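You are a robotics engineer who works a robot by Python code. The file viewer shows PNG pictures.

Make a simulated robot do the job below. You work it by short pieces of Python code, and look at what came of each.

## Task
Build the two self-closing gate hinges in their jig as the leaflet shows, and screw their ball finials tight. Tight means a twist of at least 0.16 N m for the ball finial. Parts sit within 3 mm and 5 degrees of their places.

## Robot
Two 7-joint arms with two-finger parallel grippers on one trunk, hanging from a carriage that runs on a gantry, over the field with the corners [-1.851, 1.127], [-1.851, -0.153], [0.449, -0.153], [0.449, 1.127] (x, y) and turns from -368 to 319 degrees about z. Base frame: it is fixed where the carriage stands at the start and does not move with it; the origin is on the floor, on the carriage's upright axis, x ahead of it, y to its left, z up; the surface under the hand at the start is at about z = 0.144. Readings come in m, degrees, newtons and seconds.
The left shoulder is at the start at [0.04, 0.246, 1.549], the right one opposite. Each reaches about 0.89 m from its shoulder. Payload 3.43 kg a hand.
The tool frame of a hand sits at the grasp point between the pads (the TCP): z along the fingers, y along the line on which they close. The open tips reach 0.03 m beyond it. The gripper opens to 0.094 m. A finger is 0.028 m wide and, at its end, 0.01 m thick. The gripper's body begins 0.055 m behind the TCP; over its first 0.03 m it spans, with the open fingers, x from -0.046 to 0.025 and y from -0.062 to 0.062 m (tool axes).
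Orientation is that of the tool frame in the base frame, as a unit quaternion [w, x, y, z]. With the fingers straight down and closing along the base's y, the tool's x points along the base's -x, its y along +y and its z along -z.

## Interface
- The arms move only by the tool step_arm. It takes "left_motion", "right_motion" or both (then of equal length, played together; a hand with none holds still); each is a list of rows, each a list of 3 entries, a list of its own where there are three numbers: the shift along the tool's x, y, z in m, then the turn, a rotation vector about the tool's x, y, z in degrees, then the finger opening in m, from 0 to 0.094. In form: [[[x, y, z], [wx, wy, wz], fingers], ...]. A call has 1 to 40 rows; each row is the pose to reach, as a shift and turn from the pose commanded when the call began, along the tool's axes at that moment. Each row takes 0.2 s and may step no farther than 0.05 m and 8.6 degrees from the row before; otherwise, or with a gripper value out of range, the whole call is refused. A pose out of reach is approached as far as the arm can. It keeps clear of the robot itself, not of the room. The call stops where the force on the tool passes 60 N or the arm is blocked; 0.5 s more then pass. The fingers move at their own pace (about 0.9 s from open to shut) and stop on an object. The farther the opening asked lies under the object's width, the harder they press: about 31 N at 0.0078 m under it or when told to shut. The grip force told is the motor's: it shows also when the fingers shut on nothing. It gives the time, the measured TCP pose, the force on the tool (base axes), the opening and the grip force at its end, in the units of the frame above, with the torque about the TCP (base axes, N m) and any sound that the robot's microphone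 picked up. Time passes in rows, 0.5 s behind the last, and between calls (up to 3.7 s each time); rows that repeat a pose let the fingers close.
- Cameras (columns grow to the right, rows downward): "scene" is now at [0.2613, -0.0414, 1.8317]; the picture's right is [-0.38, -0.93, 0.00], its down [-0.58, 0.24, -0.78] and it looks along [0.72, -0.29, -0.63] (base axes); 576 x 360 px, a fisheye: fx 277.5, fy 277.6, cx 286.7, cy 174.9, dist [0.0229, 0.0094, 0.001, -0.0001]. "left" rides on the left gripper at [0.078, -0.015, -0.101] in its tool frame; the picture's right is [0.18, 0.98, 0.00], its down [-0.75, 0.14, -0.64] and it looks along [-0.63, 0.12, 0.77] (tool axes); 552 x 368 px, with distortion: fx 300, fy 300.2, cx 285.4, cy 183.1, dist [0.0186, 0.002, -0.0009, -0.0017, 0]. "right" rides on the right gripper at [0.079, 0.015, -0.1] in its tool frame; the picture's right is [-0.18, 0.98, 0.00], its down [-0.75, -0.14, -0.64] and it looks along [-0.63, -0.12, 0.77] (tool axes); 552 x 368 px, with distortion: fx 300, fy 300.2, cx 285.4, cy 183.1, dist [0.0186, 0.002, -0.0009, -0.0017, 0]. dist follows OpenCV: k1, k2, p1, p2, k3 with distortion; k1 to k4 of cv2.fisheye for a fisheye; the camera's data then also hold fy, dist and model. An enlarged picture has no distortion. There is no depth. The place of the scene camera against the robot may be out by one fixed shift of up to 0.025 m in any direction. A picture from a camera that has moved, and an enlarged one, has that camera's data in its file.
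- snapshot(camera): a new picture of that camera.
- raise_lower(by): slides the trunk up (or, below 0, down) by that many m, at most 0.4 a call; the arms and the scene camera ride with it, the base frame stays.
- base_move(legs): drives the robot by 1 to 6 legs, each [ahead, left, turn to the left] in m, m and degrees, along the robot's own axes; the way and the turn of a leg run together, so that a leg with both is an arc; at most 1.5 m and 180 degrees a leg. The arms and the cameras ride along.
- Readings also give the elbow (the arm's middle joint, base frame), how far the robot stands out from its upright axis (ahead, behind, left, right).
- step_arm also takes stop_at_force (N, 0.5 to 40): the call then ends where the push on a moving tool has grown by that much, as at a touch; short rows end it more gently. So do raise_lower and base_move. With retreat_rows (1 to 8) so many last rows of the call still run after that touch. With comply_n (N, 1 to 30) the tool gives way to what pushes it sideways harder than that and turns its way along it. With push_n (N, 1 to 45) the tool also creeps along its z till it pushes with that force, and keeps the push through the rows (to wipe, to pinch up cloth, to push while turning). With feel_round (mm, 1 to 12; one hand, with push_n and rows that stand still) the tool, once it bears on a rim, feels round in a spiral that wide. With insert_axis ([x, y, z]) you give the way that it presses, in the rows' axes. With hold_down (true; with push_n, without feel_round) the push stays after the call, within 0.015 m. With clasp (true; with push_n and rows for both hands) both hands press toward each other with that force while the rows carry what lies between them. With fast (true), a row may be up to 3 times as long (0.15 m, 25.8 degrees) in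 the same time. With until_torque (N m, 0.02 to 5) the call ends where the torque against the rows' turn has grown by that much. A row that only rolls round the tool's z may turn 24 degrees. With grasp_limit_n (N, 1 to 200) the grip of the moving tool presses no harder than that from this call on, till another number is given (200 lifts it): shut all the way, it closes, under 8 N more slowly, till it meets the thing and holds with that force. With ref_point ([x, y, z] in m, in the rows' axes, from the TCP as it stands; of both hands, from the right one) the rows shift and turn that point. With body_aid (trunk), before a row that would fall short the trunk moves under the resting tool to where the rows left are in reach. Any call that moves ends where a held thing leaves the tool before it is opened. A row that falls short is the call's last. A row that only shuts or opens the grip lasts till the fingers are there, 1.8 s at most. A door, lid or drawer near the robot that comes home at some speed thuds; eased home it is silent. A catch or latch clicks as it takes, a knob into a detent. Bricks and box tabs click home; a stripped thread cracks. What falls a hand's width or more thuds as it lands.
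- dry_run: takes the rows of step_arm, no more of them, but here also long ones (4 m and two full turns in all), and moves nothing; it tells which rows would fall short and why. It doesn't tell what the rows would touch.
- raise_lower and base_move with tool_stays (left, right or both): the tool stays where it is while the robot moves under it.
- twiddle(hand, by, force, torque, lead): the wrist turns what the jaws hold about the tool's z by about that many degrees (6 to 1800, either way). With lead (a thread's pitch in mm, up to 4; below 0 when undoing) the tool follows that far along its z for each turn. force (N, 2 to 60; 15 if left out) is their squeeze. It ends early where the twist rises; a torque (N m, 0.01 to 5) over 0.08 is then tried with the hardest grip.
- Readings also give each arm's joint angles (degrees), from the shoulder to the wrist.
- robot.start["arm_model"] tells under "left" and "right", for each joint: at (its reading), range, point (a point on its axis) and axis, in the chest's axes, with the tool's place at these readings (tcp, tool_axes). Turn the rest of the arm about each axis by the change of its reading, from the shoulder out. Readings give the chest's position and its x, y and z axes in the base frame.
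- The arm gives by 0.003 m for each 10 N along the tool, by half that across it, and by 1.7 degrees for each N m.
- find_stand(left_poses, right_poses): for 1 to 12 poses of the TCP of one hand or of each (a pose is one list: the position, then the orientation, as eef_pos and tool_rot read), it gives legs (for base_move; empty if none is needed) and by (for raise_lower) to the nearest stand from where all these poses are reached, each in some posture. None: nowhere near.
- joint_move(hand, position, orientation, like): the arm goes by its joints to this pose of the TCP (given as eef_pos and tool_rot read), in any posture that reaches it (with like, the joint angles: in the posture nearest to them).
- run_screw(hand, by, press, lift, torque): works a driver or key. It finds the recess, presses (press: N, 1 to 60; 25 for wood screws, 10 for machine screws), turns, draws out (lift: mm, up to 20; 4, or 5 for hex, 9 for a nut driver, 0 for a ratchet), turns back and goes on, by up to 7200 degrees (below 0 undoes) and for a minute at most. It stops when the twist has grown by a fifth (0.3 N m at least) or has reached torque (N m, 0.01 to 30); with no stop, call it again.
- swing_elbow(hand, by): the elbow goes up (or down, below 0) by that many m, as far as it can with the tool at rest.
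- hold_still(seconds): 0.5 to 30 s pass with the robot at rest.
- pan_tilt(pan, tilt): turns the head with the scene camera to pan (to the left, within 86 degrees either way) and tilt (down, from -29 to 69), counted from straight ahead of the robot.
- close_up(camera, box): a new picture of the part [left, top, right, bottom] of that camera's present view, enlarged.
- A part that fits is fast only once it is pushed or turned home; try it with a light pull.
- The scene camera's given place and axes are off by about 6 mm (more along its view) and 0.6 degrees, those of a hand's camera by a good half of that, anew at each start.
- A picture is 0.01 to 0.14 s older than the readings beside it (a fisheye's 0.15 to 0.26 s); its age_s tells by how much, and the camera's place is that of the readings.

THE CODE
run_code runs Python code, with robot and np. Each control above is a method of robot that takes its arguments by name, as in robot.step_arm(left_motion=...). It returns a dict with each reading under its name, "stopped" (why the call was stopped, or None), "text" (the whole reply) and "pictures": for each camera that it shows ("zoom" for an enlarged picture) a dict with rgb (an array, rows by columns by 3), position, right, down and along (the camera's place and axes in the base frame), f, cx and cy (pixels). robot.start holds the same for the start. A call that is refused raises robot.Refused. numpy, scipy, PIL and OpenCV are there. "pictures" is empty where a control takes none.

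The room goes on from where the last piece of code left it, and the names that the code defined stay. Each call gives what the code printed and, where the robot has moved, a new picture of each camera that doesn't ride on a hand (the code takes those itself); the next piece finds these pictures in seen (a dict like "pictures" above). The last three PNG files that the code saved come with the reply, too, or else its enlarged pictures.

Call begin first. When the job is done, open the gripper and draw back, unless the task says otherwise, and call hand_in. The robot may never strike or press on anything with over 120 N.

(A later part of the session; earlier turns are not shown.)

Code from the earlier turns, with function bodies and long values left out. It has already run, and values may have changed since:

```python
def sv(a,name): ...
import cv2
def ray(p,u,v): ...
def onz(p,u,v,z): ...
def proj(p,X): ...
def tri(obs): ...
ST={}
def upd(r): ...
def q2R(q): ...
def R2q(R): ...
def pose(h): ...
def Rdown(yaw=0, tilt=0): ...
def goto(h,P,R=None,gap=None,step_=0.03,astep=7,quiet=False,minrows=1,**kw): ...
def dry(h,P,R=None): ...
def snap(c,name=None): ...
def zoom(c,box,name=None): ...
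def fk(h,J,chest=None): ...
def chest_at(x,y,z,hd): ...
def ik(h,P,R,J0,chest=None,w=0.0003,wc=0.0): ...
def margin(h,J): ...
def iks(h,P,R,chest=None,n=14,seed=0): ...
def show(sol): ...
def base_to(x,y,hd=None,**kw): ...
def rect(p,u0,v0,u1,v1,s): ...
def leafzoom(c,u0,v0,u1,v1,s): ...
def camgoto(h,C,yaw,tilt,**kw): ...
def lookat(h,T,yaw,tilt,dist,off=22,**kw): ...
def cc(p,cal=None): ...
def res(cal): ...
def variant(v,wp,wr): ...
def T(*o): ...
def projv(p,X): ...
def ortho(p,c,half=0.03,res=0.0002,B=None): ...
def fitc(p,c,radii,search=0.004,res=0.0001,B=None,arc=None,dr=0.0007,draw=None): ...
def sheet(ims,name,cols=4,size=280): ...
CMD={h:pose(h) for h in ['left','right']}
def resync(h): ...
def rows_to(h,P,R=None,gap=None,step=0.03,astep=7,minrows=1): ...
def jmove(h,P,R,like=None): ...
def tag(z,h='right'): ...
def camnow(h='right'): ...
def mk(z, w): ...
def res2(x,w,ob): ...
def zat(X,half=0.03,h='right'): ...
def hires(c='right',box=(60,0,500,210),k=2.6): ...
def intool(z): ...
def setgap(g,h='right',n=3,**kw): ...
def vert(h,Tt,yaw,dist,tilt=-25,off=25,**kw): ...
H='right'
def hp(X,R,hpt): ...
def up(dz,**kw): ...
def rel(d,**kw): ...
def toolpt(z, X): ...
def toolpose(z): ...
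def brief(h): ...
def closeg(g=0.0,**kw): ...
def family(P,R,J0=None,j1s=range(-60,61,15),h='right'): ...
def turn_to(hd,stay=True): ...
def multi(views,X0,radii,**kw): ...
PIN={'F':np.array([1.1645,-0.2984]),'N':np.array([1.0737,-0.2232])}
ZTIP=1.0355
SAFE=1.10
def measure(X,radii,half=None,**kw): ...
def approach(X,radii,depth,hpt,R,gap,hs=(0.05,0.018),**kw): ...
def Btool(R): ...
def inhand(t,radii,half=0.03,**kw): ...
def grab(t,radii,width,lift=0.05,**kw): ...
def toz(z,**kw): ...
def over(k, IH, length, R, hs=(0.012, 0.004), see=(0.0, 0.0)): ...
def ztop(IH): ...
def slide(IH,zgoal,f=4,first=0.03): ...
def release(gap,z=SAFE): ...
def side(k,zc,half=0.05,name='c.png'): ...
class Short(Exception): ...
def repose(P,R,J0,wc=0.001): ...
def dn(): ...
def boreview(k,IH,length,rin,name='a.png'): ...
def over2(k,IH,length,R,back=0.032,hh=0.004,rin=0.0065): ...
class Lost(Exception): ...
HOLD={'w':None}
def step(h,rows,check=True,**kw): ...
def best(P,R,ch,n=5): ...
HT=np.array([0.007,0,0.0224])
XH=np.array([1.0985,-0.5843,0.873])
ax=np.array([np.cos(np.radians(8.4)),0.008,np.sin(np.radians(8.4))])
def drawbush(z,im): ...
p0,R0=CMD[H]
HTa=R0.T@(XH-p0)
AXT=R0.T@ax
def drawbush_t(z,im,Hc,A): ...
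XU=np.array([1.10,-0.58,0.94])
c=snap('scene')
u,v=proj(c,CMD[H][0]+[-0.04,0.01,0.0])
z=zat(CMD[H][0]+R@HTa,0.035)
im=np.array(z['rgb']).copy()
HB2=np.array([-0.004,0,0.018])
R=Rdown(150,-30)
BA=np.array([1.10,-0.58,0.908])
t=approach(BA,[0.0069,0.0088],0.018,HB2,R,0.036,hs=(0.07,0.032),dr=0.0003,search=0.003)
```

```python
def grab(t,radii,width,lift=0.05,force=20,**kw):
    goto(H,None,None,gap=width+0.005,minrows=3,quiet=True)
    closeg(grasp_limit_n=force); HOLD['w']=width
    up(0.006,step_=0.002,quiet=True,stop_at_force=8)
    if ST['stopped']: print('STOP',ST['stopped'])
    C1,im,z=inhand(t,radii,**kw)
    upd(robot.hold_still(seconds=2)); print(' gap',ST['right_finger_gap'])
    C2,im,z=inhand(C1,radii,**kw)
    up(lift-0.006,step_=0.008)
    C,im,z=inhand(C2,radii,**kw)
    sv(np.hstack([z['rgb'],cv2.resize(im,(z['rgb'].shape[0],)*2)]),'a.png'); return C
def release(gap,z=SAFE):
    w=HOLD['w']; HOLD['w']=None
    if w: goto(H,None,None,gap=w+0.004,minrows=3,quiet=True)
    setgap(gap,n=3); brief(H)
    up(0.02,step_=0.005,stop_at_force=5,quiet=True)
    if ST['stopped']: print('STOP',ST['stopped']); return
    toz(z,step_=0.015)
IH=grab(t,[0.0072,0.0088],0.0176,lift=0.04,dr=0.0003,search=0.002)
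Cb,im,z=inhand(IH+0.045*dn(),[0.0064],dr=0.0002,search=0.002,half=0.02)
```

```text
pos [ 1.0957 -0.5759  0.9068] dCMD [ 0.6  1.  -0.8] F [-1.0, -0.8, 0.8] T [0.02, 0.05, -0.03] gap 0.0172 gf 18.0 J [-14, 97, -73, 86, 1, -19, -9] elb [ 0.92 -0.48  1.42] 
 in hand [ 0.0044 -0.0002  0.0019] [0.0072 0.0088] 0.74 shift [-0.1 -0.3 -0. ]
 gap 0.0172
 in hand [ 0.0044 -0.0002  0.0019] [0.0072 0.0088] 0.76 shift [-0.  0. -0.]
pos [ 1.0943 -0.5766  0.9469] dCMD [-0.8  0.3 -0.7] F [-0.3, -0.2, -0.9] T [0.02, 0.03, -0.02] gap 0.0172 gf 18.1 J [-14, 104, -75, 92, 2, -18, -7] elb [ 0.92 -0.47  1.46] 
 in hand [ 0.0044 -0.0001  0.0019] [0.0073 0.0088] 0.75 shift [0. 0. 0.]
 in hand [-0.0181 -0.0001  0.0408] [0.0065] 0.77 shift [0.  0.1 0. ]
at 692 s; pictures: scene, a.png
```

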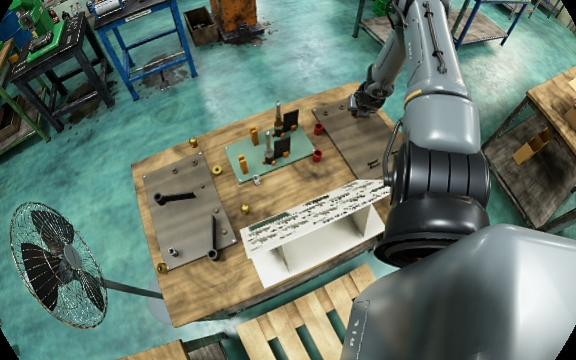

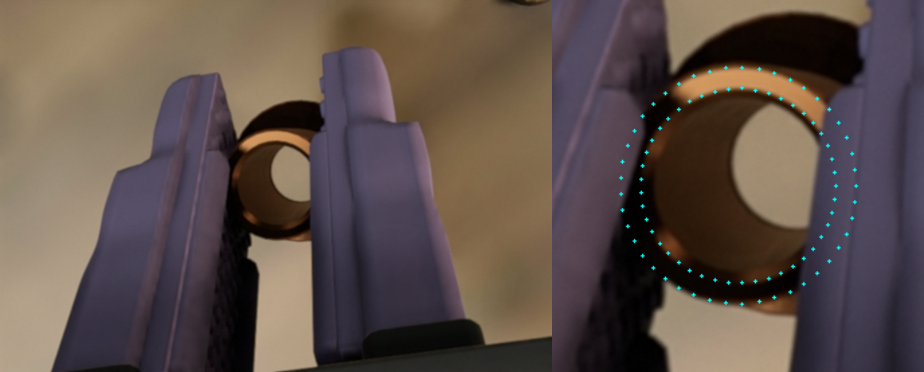

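```python
toz(1.115,step_=0.015)
goto(H,[1.10,-0.40,1.115],Rdown(125,-30),step_=0.02)
turn_to(76)
R=Rdown(95,-30)
goto(H,hp([*PIN['N']+[0,0.0],1.11],R,IH),R,step_=0.02)
C,im,z=inhand(IH,[0.0072,0.0088],dr=0.0003,search=0.002)
def over2(k,IH,length,R,back=0.032,hh=0.004,rin=0.0065):
    tip=np.array([*PIN[k],ZTIP]); fw=R[:,0]*[1,1,0]; fw/=np.linalg.norm(fw)
    goto(H,hp(tip+[0,0,length+0.008]-fw*back,R,IH),R,quiet=True,step_=0.012)
    C,t,rr,s_,im,z=measure(tip,[0.004],half=0.02,dr=0.0001,search=0.002)
    e=R@(t-IH)-fw*back; print(' tip',C,rr,round(s_,2),'err',np.round(e*1000,1)); e[2]=0
    if np.linalg.norm(e)>0.003: print('BIG'); e*=0
    goto(H,hp(tip+e+[0,0,length+0.008],R,IH),R,quiet=True,step_=0.012)
    up(hh-0.008)
    boreview(k,IH,length,rin)
over2('N',IH,0.046,R)
```

```text
pos [ 1.0957 -0.5769  1.1147] dCMD [ 0.6  0.  -0.3] F [-1.1, 1.3, -1.4] T [-0.04, 0.03, 0.0] gap 0.0172 gf 18.0 J [-11, 131, -82, 109, 7, -8, -3] elb [ 0.89 -0.42  1.6 ] 
pos [ 1.0997 -0.4     1.1133] dCMD [-0.3  0.  -1.7] F [-0.2, -0.4, -1.1] T [0.0, 0.0, 0.02] gap 0.0172 gf 18.1 J [-21, 132, -38, 116, -40, -8, 42] elb [ 0.92 -0.37  1.6 ] 
[0.4411, -0.1451, 76.3] None
pos [ 1.1007 -0.3985  1.1149] dCMD [ 0.7  1.5 -0.1] F [0.7, -0.6, -1.3] T [0.01, 0.02, -0.02] gap 0.0172 gf 17.9 J [-3, 133, -97, 119, -10, -10, 37] elb [ 0.95 -0.22  1.61] 
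pos [ 1.073  -0.2188  1.1091] dCMD [-0.2 -0.3 -0.3] F [-0.3, -0.2, -0.1] T [0.0, 0.0, -0.03] gap 0.0172 gf 17.9 J [-10, 129, -54, 119, -49, 10, 85] elb [ 0.97 -0.18  1.6 ] 
 in hand [ 0.0041 -0.0001  0.0017] [0.007  0.0089] 0.74 shift [-0.3  0.1 -0.2]
 tip [ 1.0741 -0.2242  1.0355] [0.0043] 0.65 err [ -0.2  -0.6 -54.2]
pos [ 1.0737 -0.2189  1.0846] dCMD [ 0.7  0.2 -0.3] F [0.1, 0.9, -0.4] T [0.02, -0.01, 0.01] gap 0.0172 gf 18.0 J [-12, 125, -52, 116, -50, 8, 85] elb [ 0.98 -0.18  1.57]
at 707 s; pictures: scene, a.png
```

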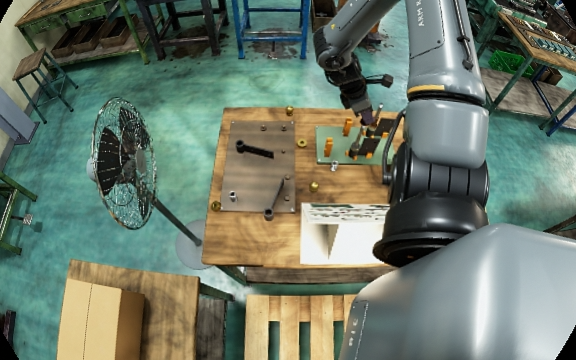

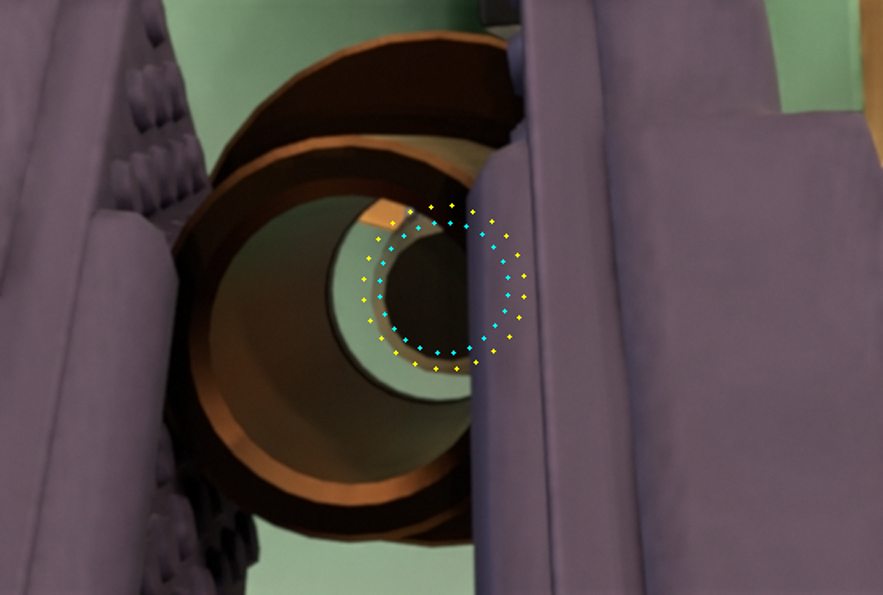

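```python
rel([-0.0003,0.0004,0],quiet=True)
d=slide(IH,0.971,f=5,first=0.04)
if d<0.002:
    up(-0.008,step_=0.0008,stop_at_force=4); print(ztop(IH))
    if ztop(IH)<0.969:
        release(0.04)
        goto(H,[1.08,0.0,SAFE],Rdown(160,-15))
        zs=side('N',0.94,0.13)
```

```text
pos [ 1.0732 -0.2193  1.0447] dCMD [ 0.5 -0.6 -0.2] F [-0.6, 0.2, -1.1] T [0.01, -0.02, 0.02] gap 0.0172 gf 17.6 J [-15, 118, -50, 113, -51, 4, 86] elb [ 1.   -0.18  1.54] 
pos [ 1.0739 -0.2178  0.995 ] dCMD [1.2 0.9 0.1] F [0.5, -0.1, -0.9] T [-0.01, 0.01, -0.03] gap 0.0172 gf 17.8 J [-21, 110, -44, 107, -52, 0, 85] elb [ 1.02 -0.19  1.48] 
pos [ 1.0724 -0.2187  0.9716] dCMD [-0.3 -0.   1.2] F [-0.1, 0.0, -1.0] T [-0.02, 0.01, -0.01] gap 0.0172 gf 18.3 J [-23, 105, -41, 104, -54, -2, 83] elb [ 1.02 -0.2   1.46] 
 top face now at 0.971 goal 0.971
pos [ 1.0734 -0.2171  0.9661] dCMD [0.7 1.6 0. ] F [-0.8, 0.1, 0.6] T [-0.06, 0.04, 0.01] gap 0.0172 gf 17.5 J [-23, 104, -41, 103, -55, -3, 83] elb [ 1.02 -0.2   1.46] stopped in row 8 (right hand): the force on the tool changed by as muc
0.9666850601549649
pos [ 1.0734 -0.2171  0.9661] dCMD [0.7 1.6 0. ] F [-0.2, -0.3, 0.0] T [-0.06, 0.0, -0.03] gap 0.0405 gf 0.1 J [-23, 104, -41, 103, -55, -3, 83] elb [ 1.02 -0.2   1.46] 
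pos [ 1.0734 -0.2197  1.0999] dCMD [ 0.7 -1.  -0.1] F [-0.2, 0.2, 0.6] T [0.02, -0.03, -0.02] gap 0.0405 gf 0.0 J [-11, 128, -53, 118, -49, 10, 85] elb [ 0.98 -0.18  1.59] 
pos [ 1.0795 -0.001   1.1001] dCMD [-0.5 -1.   0.1] F [0.0, -0.2, 0.7] T [0.02, -0.02, 0.0] gap 0.0405 gf 0.0 J [-19, 129, -27, 117, -41, 2, 37] elb [ 0.98 -0.14  1.59]
at 727 s; pictures: scene, c.png
```

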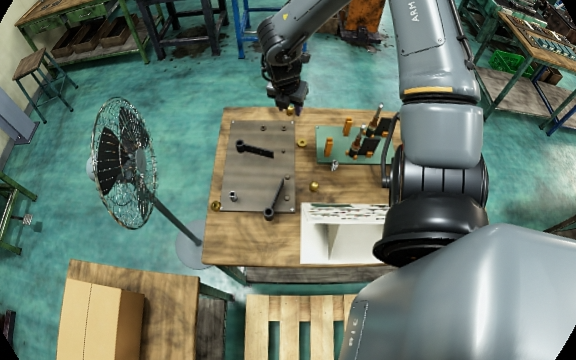

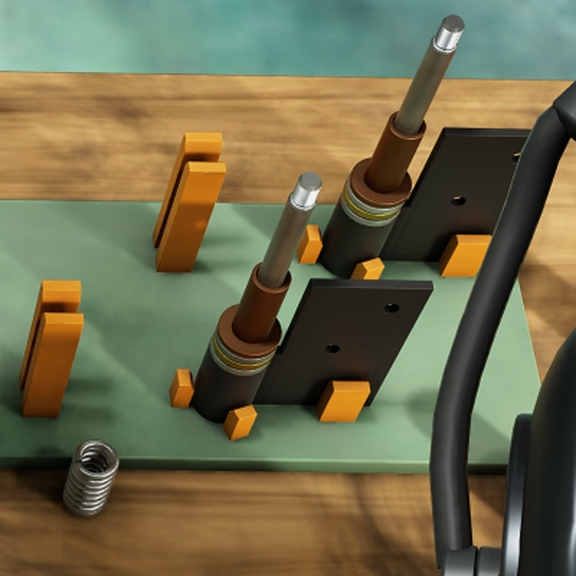

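```python
turn_to(90)
S1c_=np.array([1.07,0.11,0.90]); S2c_=np.array([0.90,0.04,0.89])
SV1=[];SV2=[]
lookat(H,S1c_,165,-22,0.30,22,gap=0.094); SV1.append(hires('right',(110,0,470,200),3.2))
lookat(H,S1c_,165,25,0.30,25); SV1.append(hires('right',(110,0,470,200),3.2))
lookat(H,S2c_,255,-22,0.32,22); SV2.append(hires('right',(110,0,470,200),3.2))
lookat(H,S2c_,255,25,0.32,25); SV2.append(hires('right',(110,0,470,200),3.2))
sv(np.hstack([ortho(SV1[0],[1.07,0.11,0.905],0.08,0.00025),ortho(SV2[0],[0.90,0.04,0.90],0.08,0.00025)]),'a.png')
sv(SV1[1]['rgb'],'b.png'); sv(SV2[1]['rgb'],'c.png')
```

```text
[0.4405, -0.1494, 90.0] None
pos [ 1.081  -0.0006  1.0989] dCMD [ 1.  -0.6 -1.1] F [0.3, -0.7, -0.6] T [0.0, 0.01, 0.03] gap 0.0405 gf 0.0 J [-3, 133, -62, 122, -27, 0, 34] elb [ 0.96 -0.08  1.62] 
pos [1.039  0.1253 1.0784] dCMD [2.  0.2 0.7] F [0.0, 0.3, 0.0] T [-0.03, -0.01, -0.01] gap 0.094 gf 0.1 J [-24, 124, -24, 117, -49, -6, 46] elb [ 0.97 -0.01  1.56] 
pos [1.1839 0.0862 1.0373] dCMD [0.3 0.4 1.7] F [0.6, -0.1, 0.1] T [-0.02, 0.06, 0.0] gap 0.094 gf 0.1 J [-32, 103, -32, 59, -27, 62, 10] elb [ 1.02 -0.05  1.44] 
Traceback (most recent call last):
  File "code18", line 6, in lookat
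    return goto(h,P,R,**kw)
  File "code4", line 33, in goto
    r=step(h,rows,**kw)
  File "code82", line 6, in step
    r=_step2(h,rows,check,**kw)
  File "code72", line 7, in step
    if 'every row is in reach' not in tx: raise Short(tx)
                                          ^^^^^^^^^^^^^^^
Short: right hand would fall short: row 14, 15 (row 14: joint 4 at its end (1 is at the shoulder); short by 0.02 m and 6.0 degrees; the last pose is in reach with the trunk moved by 0.1 m; with body_aid the robot looks for a place from which the rows are in reach)
at 733 s; pictures: scene, 1031_zoom.png, 1032_zoom.png, 1033_zoom.png
```

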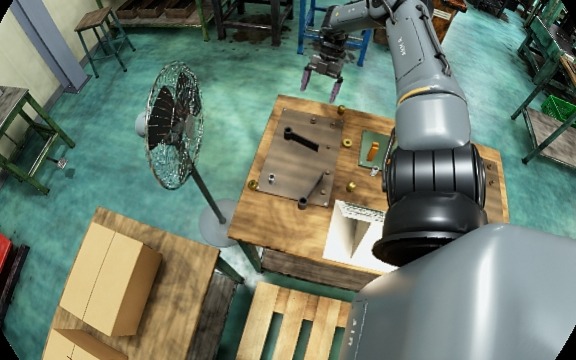

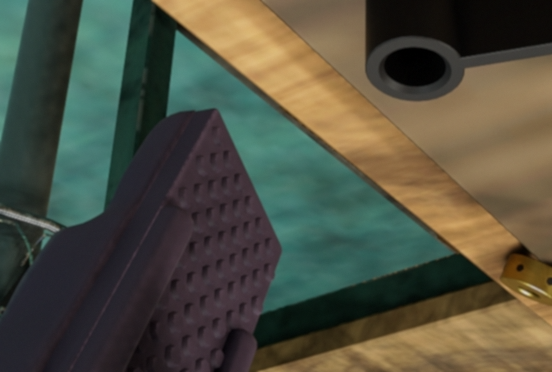

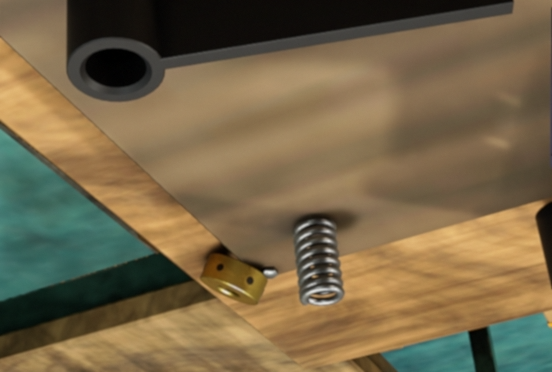

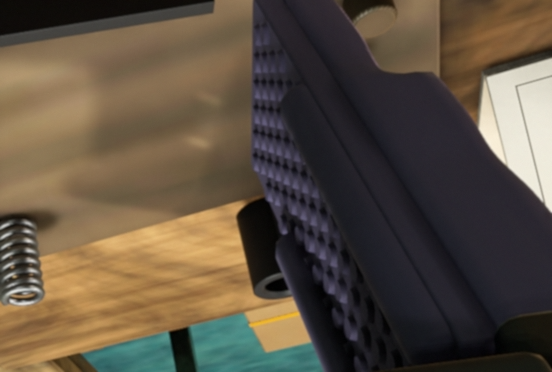

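```python
goto(H,[1.08,0.08,1.06],Rdown(200,0))
r=upd(robot.raise_lower(by=0.08,tool_stays='right')); print(r['stopped'],ST['chest position']); resync(H)
R=Rdown(230,-15)
repose(np.array([0.93,0.05,1.08]),R,[25,110,-70,120,-30,-20,-30],wc=0.0003)
lookat(H,S2c_,255,-15,0.32,22); SV2.append(hires('right',(110,0,470,200),3.2))
lookat(H,S2c_,255,25,0.32,25); SV2.append(hires('right',(110,0,470,200),3.2))
sv(np.hstack([ortho(SV1[0],[1.07,0.11,0.905],0.08,0.00025),ortho(SV2[0],[0.90,0.04,0.90],0.08,0.00025)]),'a.png')
sv(SV1[1]['rgb'],'b.png'); sv(SV2[1]['rgb'],'c.png')
```

```text
pos [1.0806 0.0808 1.0605] dCMD [0.6 0.8 0.5] F [0.5, -0.8, 0.2] T [0.03, 0.02, 0.0] gap 0.094 gf 0.0 J [-12, 124, -51, 107, -21, 17, -5] elb [ 0.98 -0.05  1.57] 
None [0.439, -0.1452, 1.483]
target J [ 20. 110. -77. 134. -24. -31. -37.] 0.0
pos [0.929  0.0512 1.0798] dCMD [-1.   1.2 -0.2] F [-0.5, 0.9, 0.6] T [-0.02, -0.01, 0.0] gap 0.094 gf 0.0 J [18, 110, -75, 134, -25, -31, -36] elb [ 1.02 -0.13  1.57] 
pos [0.8916 0.0302 1.0906] dCMD [-0.2 -0.2  0. ] F [-0.9, -0.3, 0.0] T [0.01, 0.02, -0.01] gap 0.094 gf 0.0 J [15, 114, -81, 140, -11, -29, -67] elb [ 1.01 -0.13  1.59] 
pos [0.9283 0.1679 1.0383] dCMD [-0.5 -0.3 -0.1] F [0.1, -0.9, -0.6] T [0.01, -0.01, -0.01] gap 0.094 gf 0.0 J [65, 69, -94, 84, -84, 6, -62] elb [0.99 0.03 1.42]
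at 742 s; pictures: scene, a.png, b.png, c.png
```

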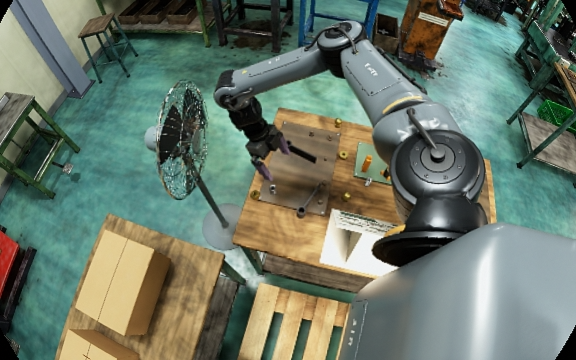

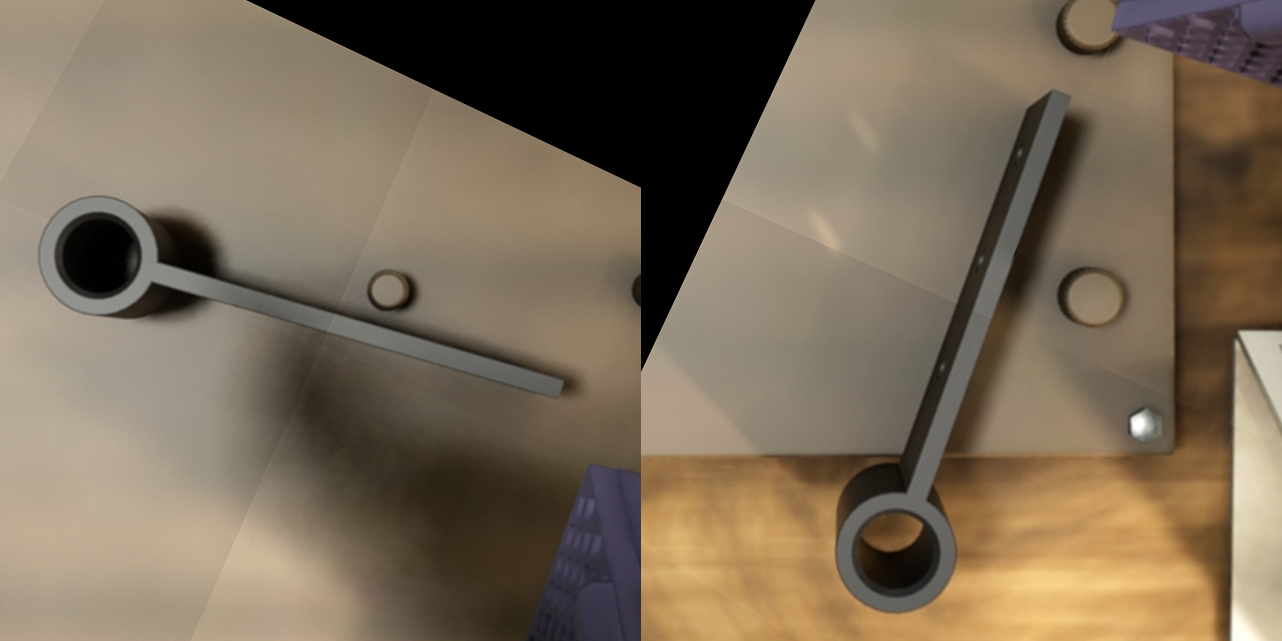

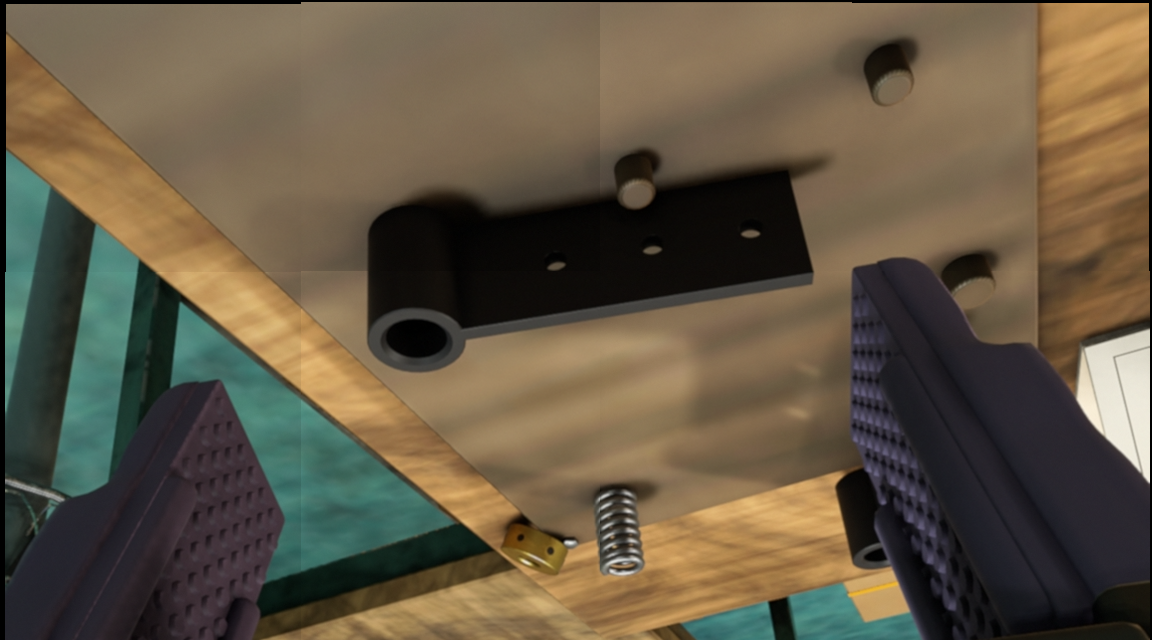

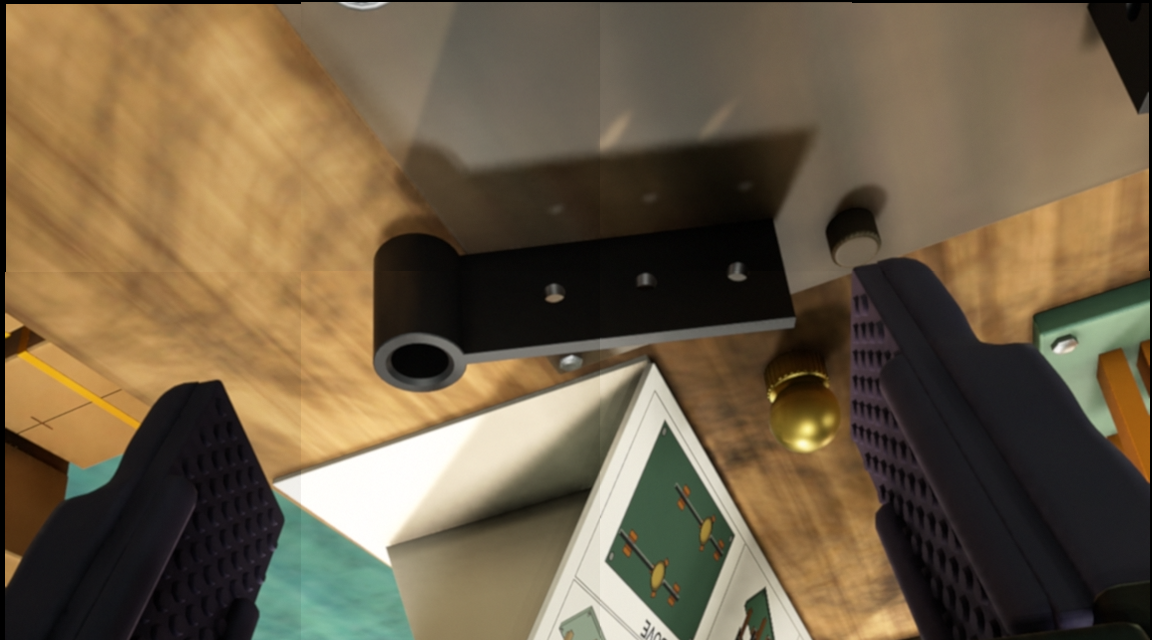

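```python
def o2p(v,c,res,n,px,py):
    X=np.array(c,float)+np.array([-(py-n)*res,-(px-n)*res,0]); return (v,*proj(cc(v),X))
K1,e,rr,D1=multi(SV1,[1.086,0.1655,0.905],[0.011,0.015],dr=0.0005); print('K1',K1,e,rr)
K2,e,rr,D2=multi(SV2,[0.842,0.056,0.902],[0.011,0.015],dr=0.0005,search=0.006); print('K2',K2,e,rr)
E1,e=T(o2p(SV1[0],[1.07,0.11,0.905],0.00025,320,562,389),(SV1[1],812,278)); print('E1',E1,e)
E2,e=T(o2p(SV2[0],[0.90,0.04,0.90],0.00025,320,421,93),(SV2[1],795,322.5)); print('E2',E2,e)
for K,E in[(K1,E1),(K2,E2)]:
    d=E-K; print(np.linalg.norm(d),np.degrees(np.arctan2(d[1],d[0])),np.degrees(np.arcsin(d[2]/np.linalg.norm(d))))
# lower end corner: intersect the ray with the blade's vertical face
def onplane(v,u,w,p0,n):
    o,d=ray(cc(v),u,w); return o+d*((p0-o)@n)/(d@n)
for K,E,v,uv in[(K1,E1,SV1[1],[(789,171),(812,272),(490,219),(751,229),(556,261)]),(K2,E2,SV2[1],[(773,218),(795,317),(464,255),(737,271),(554,293)])]:
    d=(E-K)*[1,1,0]; d/=np.linalg.norm(d); n=np.array([-d[1],d[0],0])
    if (cc(v)['position']-K)@n<0: n=-n
    print([ (round((onplane(v,*q,K+n*0.0025,n)-K)@d,4),round(onplane(v,*q,K+n*0.0025,n)[2],4)) for q in uv])
print('B2',T(o2p(SV2[0],[0.90,0.04,0.90],0.00025,320,1029-641,109),(SV2[1],773,218)))
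sheet(D1+D2,'a.png',4,260)
```

```text
K1 [1.0862 0.1656 0.9049] [0.0001, 0.0001] [0.0108 0.015 ]
K2 [0.8428 0.0565 0.9035] [0.0001, 0.0001] [0.0109 0.0149]
E1 [1.0528 0.0497 0.9047] [0.0002, 0.0002]
E2 [0.9566 0.0153 0.9034] [0.0002, 0.0002]
0.12059963477592993 -106.08393252103014 -0.08844499522845232
0.12102759076158064 -19.904529567993308 -0.06968636465610299
[(np.float64(0.1207), np.float64(0.8636)), (np.float64(0.1201), np.float64(0.9046)), (np.float64(0.0257), np.float64(0.8622)), (np.float64(0.1056), np.float64(0.8844)), (np.float64(0.0456), np.float64(0.8843))]
[(np.float64(0.1212), np.float64(0.8608)), (np.float64(0.1209), np.float64(0.9033)), (np.float64(0.0164), np.float64(0.8615)), (np.float64(0.1059), np.float64(0.8819)), (np.float64(0.0456), np.float64(0.8825))]
B2 (array([0.9573, 0.0172, 0.8603]), [0.0003, 0.0003])
at 742 s; pictures: a.png
```

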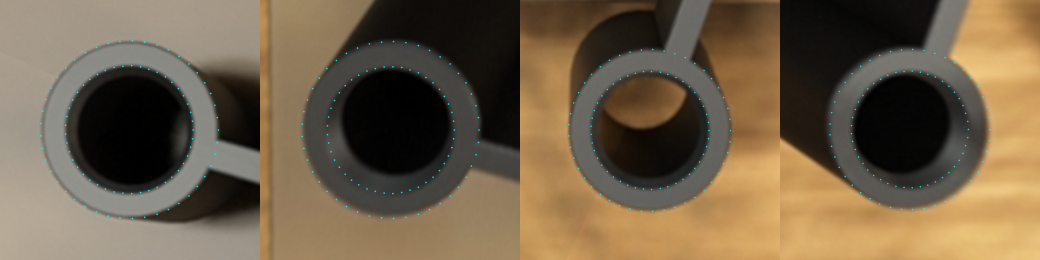

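```python
HS=np.array([-0.002,0,0.016]); RH=0.039
def strap_hpt(R):
    # tool-frame point that should meet the knuckle's axis at the hold depth
    fw=R[:,0]*[1,1,0]; fw/=np.linalg.norm(fw); return HS+R.T@(fw*RH)
goto(H,[1.0,0.12,1.06],Rdown(255,0),gap=0.04)
R=Rdown(253.92,-20)
HK=strap_hpt(R)
repose(hp(K1+[0,0,0.09],R,HK),R,[30,95,-85,95,-30,-5,-80],wc=0.0005)
t=approach(K1,[0.0108,0.015],0.02,HK,R,0.03,hs=(0.065,0.045),dr=0.0003,search=0.003)
V=hires('right',(170,0,410,230),4)
sv(ortho(intool(V),t+R.T@(-0.025*(R[:,0]*[1,1,0])/np.cos(np.radians(20))),0.05,0.000125,B=Btool(R)),'b.png')
```

```text
pos [1.0004 0.1201 1.0606] dCMD [0.4 0.1 0.6] F [-0.1, 0.1, -0.3] T [0.0, -0.03, 0.0] gap 0.064 gf 0.1 J [60, 96, -94, 106, -57, -6, -67] elb [ 1.03 -0.11  1.49] 
target J [ 25.  98. -84.  99. -12.  -5. -74.] 0.0
pos [1.0733 0.1254 1.0114] dCMD [-1.1  0.8  0.8] F [-0.2, 0.6, -0.7] T [0.01, -0.03, 0.0] gap 0.0401 gf 0.1 J [26, 98, -84, 98, -13, -5, -74] elb [ 1.03 -0.11  1.5 ] 
 at 0.065 centre [1.0872 0.1649 0.9049] r [0.011 0.015] score 1.06 corr [ 0.3 -0.7  0. ]
 at 0.045 centre [1.0865 0.1649 0.9049] r [0.011 0.015] score 1.05 corr [ 0.4 -0.2  0. ]
pos [1.0752 0.1252 0.9007] dCMD [0.1 1.4 0.1] F [-0.1, 0.1, -0.2] T [0.02, 0.0, -0.03] gap 0.0297 gf 0.1 J [21, 82, -87, 80, -4, -4, -75] elb [ 1.02 -0.08  1.41] 
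 final [1.0868 0.1647 0.9049] tool [ 0.0408 -0.0005  0.0105] err [-0.6 -0.5 19.8] [0.0111 0.0151]
at 753 s; pictures: scene, a.png, b.png
```

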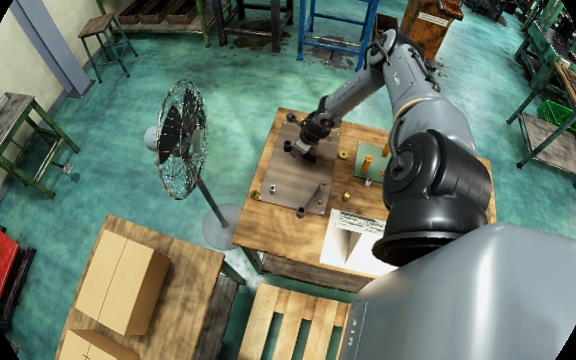

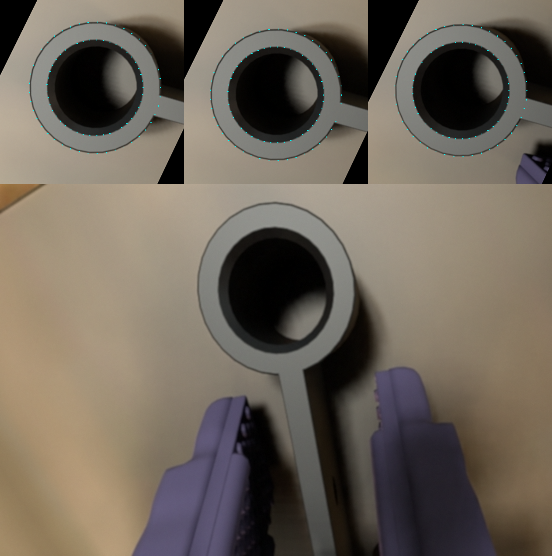

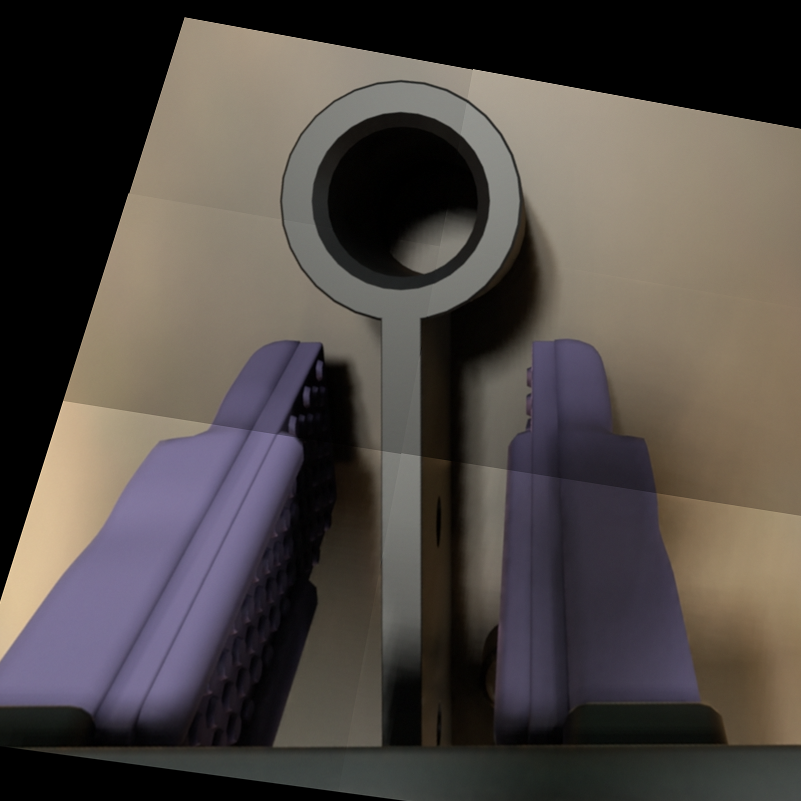

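```python
IH=grab(t,[0.011,0.015],0.005,lift=0.05,force=200,dr=0.0003,search=0.003)
Cb,im,z=inhand(IH+0.0405*dn(),[0.0093],dr=0.0002,search=0.002,half=0.02); sv(im,'b.png')
```

```text
pos [1.075  0.1252 0.9006] dCMD [-0.1  1.4 -0. ] F [-1.3, -0.5, -0.1] T [0.02, 0.0, -0.02] gap 0.0092 gf 31.0 J [21, 82, -87, 80, -4, -4, -75] elb [ 1.02 -0.08  1.41] 
 in hand [ 0.0408 -0.0003  0.0106] [0.011  0.0152] 1.01 shift [0.1 0.2 0. ]
 gap 0.0092
 in hand [ 0.0408 -0.0003  0.0106] [0.011  0.0152] 1.03 shift [ 0. -0.  0.]
pos [1.0749 0.1241 0.9487] dCMD [-0.2  0.3 -1.9] F [-0.5, -0.4, -2.8] T [0.03, 0.0, -0.02] gap 0.0092 gf 31.2 J [22, 90, -85, 90, -8, -5, -75] elb [ 1.02 -0.09  1.45] 
 in hand [ 0.0409 -0.0003  0.0106] [0.011  0.0151] 1.0 shift [ 0. -0.  0.]
 in hand [ 0.0272 -0.0007  0.0487] [0.0093] 1.11 shift [ 0.2 -0.3  0.1]
at 761 s; pictures: scene, a.png, b.png
```

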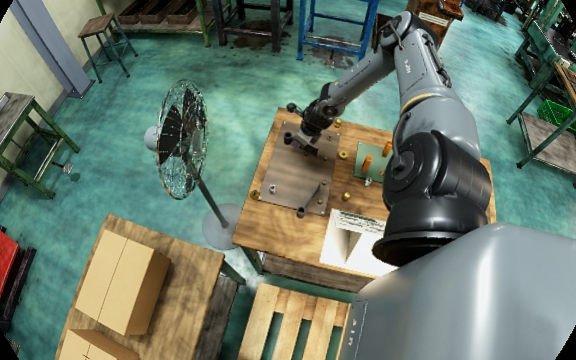

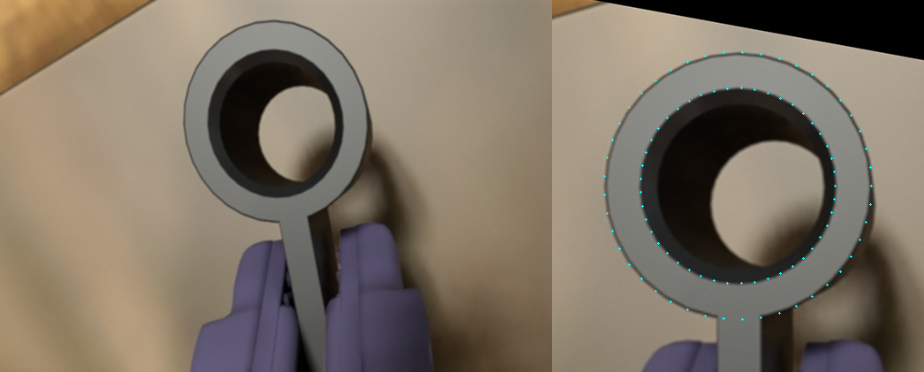

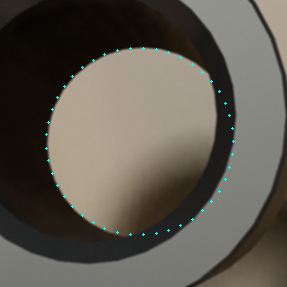

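```python
HOLD['w']=0.0105
toz(1.10,step_=0.015)
goto(H,[1.09,0.0,1.10],Rdown(170,-20),step_=0.015,astep=5)
R=Rdown(90.15,-20)
goto(H,[1.15,-0.18,1.10],R,step_=0.015,astep=5)
goto(H,hp([*PIN['F'],ZTIP+0.042+0.02],R,IH),R,step_=0.015)
C,im,z=inhand(IH,[0.011,0.015],dr=0.0003,search=0.003); IH=C
Cb,im,z=inhand(IH+0.0405*dn(),[0.0093],dr=0.0002,search=0.002,half=0.02)
over('F',IH,0.042,R,hs=(0.008,0.004))
dry(H,CMD[H][0]+[0,0,-0.12])
```

```text
pos [1.0745 0.1227 1.0992] dCMD [-0.6 -1.1 -0.8] F [0.0, -0.6, -2.3] T [-0.06, -0.04, 0.02] gap 0.0092 gf 31.4 J [26, 111, -76, 109, -19, -2, -71] elb [ 1.01 -0.14  1.57] 
pos [1.0899 0.0005 1.1006] dCMD [-0.1  0.5  0.6] F [-0.4, -1.0, -3.2] T [0.0, 0.02, 0.0] gap 0.0092 gf 30.9 J [31, 114, -82, 116, -43, -20, 15] elb [ 1.01 -0.16  1.58] 
pos [ 1.1502 -0.1803  1.0994] dCMD [ 0.2 -0.3 -0.6] F [-0.1, 0.3, -3.1] T [0.0, 0.01, 0.0] gap 0.0092 gf 31.6 J [38, 116, -102, 94, -48, 11, 70] elb [ 1.   -0.19  1.58] 
pos [ 1.1649 -0.2555  1.0942] dCMD [0.8 0.9 0.7] F [-0.2, -0.3, -3.4] T [0.04, 0.01, -0.01] gap 0.0092 gf 30.6 J [40, 118, -114, 90, -38, 14, 65] elb [ 1.   -0.2   1.58] 
 in hand [ 0.0407 -0.0003  0.0105] [0.0112 0.015 ] 0.84 shift [-0.1  0.1 -0. ]
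 in hand [ 0.0271 -0.0006  0.0487] [0.0093] 0.65 shift [ 0.2 -0.3  0.1]
 tip [ 1.1642 -0.2982  1.0355] [0.0039] 1.03 err [ -0.8   0.2 -50.6]
 tip [ 1.1645 -0.2989  1.0355] [0.0039] 1.08 err [  1.   -0.7 -45.9]
pos [ 1.1638 -0.2564  1.0772] dCMD [-0.5  0.6 -0.3] F [-0.1, 0.2, -3.7] T [0.0, 0.01, -0.03] gap 0.0092 gf 30.8 J [41, 116, -117, 88, -36, 14, 66] elb [ 1.   -0.2   1.57] 
every row is in reach
at 774 s; pictures: scene, a.png
```

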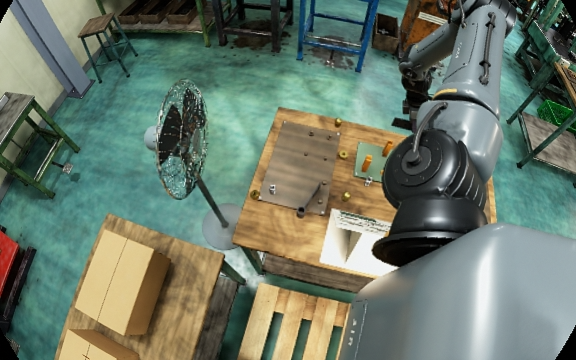

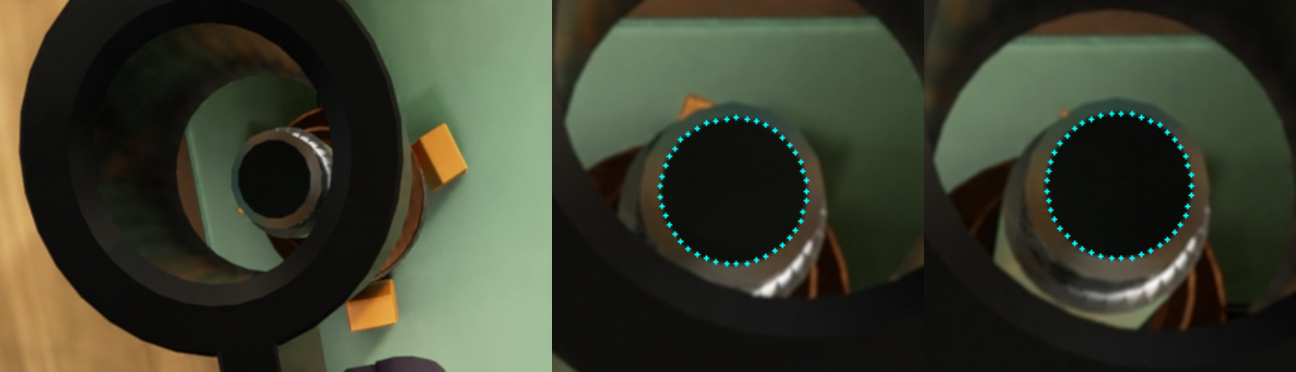

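```python
up(-(ztop(IH)-1.015),step_=0.004,stop_at_force=5)
if not ST['stopped']: up(-(ztop(IH)-0.998),step_=0.0012,stop_at_force=5)
if not ST['stopped']: up(-(ztop(IH)-0.972),step_=0.0015,stop_at_force=5)
print(ztop(IH))
if not ST['stopped']: up(-0.008,step_=0.0008,stop_at_force=6)
print(ztop(IH))
C,im,z=inhand(IH,[0.011,0.015],dr=0.0003,search=0.003)
V=hires('right',(170,0,410,230),3); sv(V['rgb'],'a.png')
```

```text
pos [ 1.1633 -0.2567  1.0102] dCMD [-1.   0.3 -0.8] F [0.0, 0.5, -3.2] T [-0.02, -0.01, -0.05] gap 0.0092 gf 30.9 J [45, 105, -130, 81, -26, 14, 72] elb [ 1.02 -0.17  1.51] 
pos [ 1.1649 -0.2561  0.9946] dCMD [0.6 0.9 0.6] F [0.4, 0.5, -2.9] T [0.0, 0.07, -0.05] gap 0.0092 gf 31.3 J [37, 99, -129, 79, -19, 16, 78] elb [ 1.02 -0.14  1.5 ] 
pos [ 1.1636 -0.2574  0.9679] dCMD [-0.7 -0.4 -0.1] F [0.0, 0.2, -3.0] T [0.05, 0.0, -0.03] gap 0.0092 gf 31.1 J [32, 94, -130, 75, -12, 17, 84] elb [ 1.03 -0.13  1.47] 
0.972
pos [ 1.164  -0.2566  0.9635] dCMD [-0.3  0.4  0. ] F [0.3, -0.3, -2.5] T [-0.02, 0.0, 0.01] gap 0.0092 gf 31.1 J [31, 92, -130, 74, -11, 17, 85] elb [ 1.02 -0.12  1.47] stopped in row 11 (right hand): the force on the tool changed by as mu
0.9675330450377372
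 in hand [ 0.0408 -0.0002  0.0106] [0.0111 0.0151] 0.62 shift [0. 0. 0.]
at 788 s; pictures: scene, a.png
```

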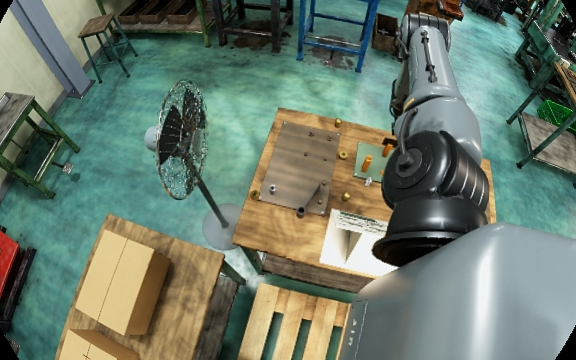

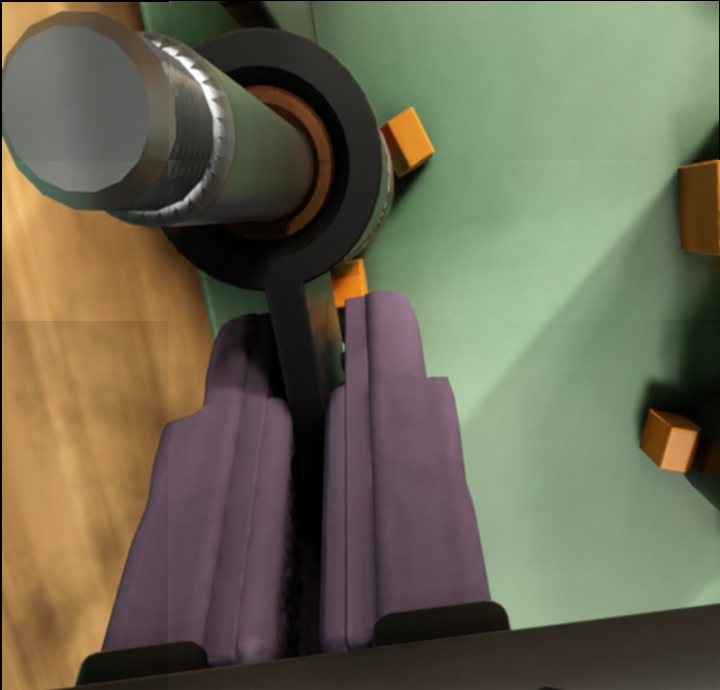

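```python
release(0.03)
R=Rdown(340.1,-20); HK=strap_hpt(R)
for z_ in [0.12,-0.02]:
    print(z_); show(family(hp(K2+[0,0,z_],R,HK),R,[20,90,-70,110,-30,-5,-150],j1s=[-20,10,40,70]))
goto(H,[1.05,-0.05,SAFE],Rdown(180,-15))
goto(H,[0.96,0.04,1.06],Rdown(270,-10))
zs=side('F',0.94,0.13)
```

```text
pos [ 1.1647 -0.2568  0.9629] dCMD [ 0.4  0.2 -0.6] F [-0.2, -0.4, -0.4] T [0.03, 0.03, 0.02] gap 0.0303 gf 0.2 J [31, 92, -130, 74, -11, 17, 85] elb [ 1.02 -0.12  1.47] 
pos [ 1.1647 -0.2568  1.0999] dCMD [ 0.4  0.2 -0.1] F [-0.5, 0.1, -0.2] T [0.01, 0.04, 0.01] gap 0.0303 gf 0.0 J [25, 116, -110, 91, -28, 17, 71] elb [ 1.   -0.17  1.59] 
0.12
[ -20.  109.  -52.  122.   -5.    4. -145.] elbow [ 1.013 -0.059  1.565] margin 22
[  10.  105.  -74.  122.  -16.    3. -150.] elbow [ 1.02  -0.109  1.545] margin 22
[  40.  104.  -97.  121.  -25.    2. -153.] elbow [ 1.021 -0.144  1.525] margin 19
[  70.  107. -120.  121.  -35.    1. -157.] elbow [ 1.017 -0.179  1.498] margin 15
-0.02
[ -20.   80.  -44.   99.  -20.    1. -161.] elbow [ 1.014 -0.115  1.403] margin 11
[  10.   82.  -79.   99.  -13.    2. -157.] elbow [ 1.016 -0.089  1.414] margin 15
[  40.   82. -114.   99.   -8.    3. -153.] elbow [ 1.016 -0.068  1.422] margin 19
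pos [ 1.0496 -0.0501  1.099 ] dCMD [-0.4 -0.1 -1. ] F [0.0, 0.6, -0.1] T [0.02, 0.01, 0.01] gap 0.0303 gf 0.0 J [14, 120, -85, 124, -20, -18, 4] elb [ 0.99 -0.14  1.63] 
pos [0.9604 0.0391 1.0589] dCMD [ 0.4 -0.9 -1.1] F [0.6, 0.5, 0.6] T [0.0, 0.0, 0.0] gap 0.0303 gf 0.0 J [8, 112, -74, 124, -13, -12, -81] elb [ 1.01 -0.11  1.58]
at 800 s; pictures: scene, c.png
```

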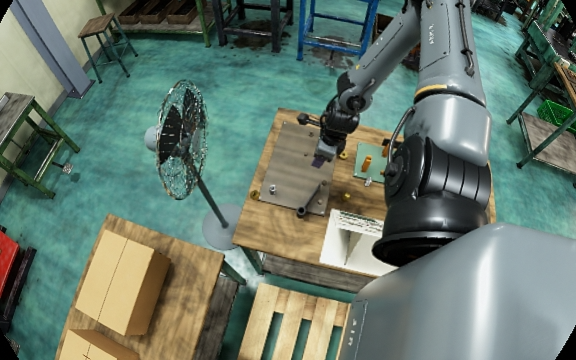

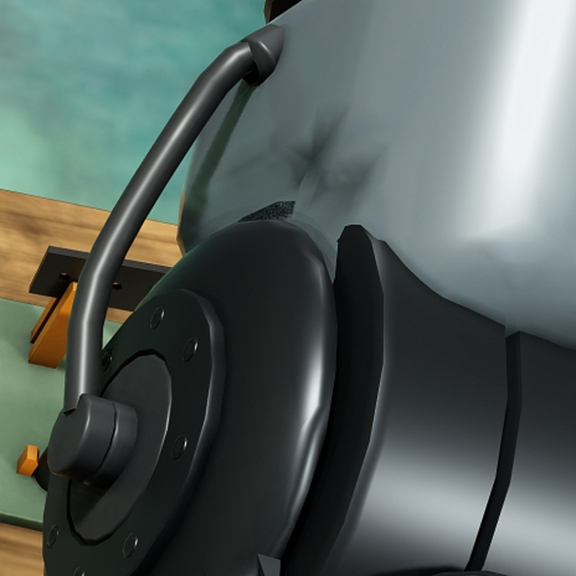

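```python
goto(H,hp(K2+[0,0,0.12],R,HK),R)
t=approach(K2,[0.0108,0.015],0.02,HK,R,0.03,hs=(0.065,0.045),dr=0.0003,search=0.003)
V=hires('right',(170,0,410,230),4)
sv(ortho(intool(V),t+R.T@(-0.025*(R[:,0]*[1,1,0])/np.cos(np.radians(20))),0.05,0.00016,B=Btool(R)),'b.png')
```

```text
pos [0.8826 0.0417 1.0384] dCMD [-0.2 -0.3 -0.9] F [0.1, -0.9, 0.4] T [0.03, -0.02, -0.02] gap 0.0303 gf 0.0 J [0, 106, -66, 122, -14, 4, -148] elb [ 1.02 -0.1   1.55] 
 at 0.065 centre [0.8437 0.0565 0.9035] r [0.0111 0.015 ] score 0.93 corr [0.5 0.4 0. ]
 at 0.045 centre [0.8436 0.0575 0.9035] r [0.0111 0.0151] score 0.93 corr [0.2 0.2 0. ]
pos [0.8836 0.0429 0.8969] dCMD [ 0.1  0.3 -2.4] F [0.8, -0.8, 0.1] T [-0.03, 0.02, -0.02] gap 0.0303 gf 0.0 J [-2, 82, -66, 99, -16, 2, -158] elb [ 1.02 -0.1   1.41] 
 final [0.8438 0.0576 0.9035] tool [ 0.0422 -0.0001  0.0094] err [-0.2  0.  21.3] [0.0111 0.0151]
at 810 s; pictures: scene, a.png, b.png
```

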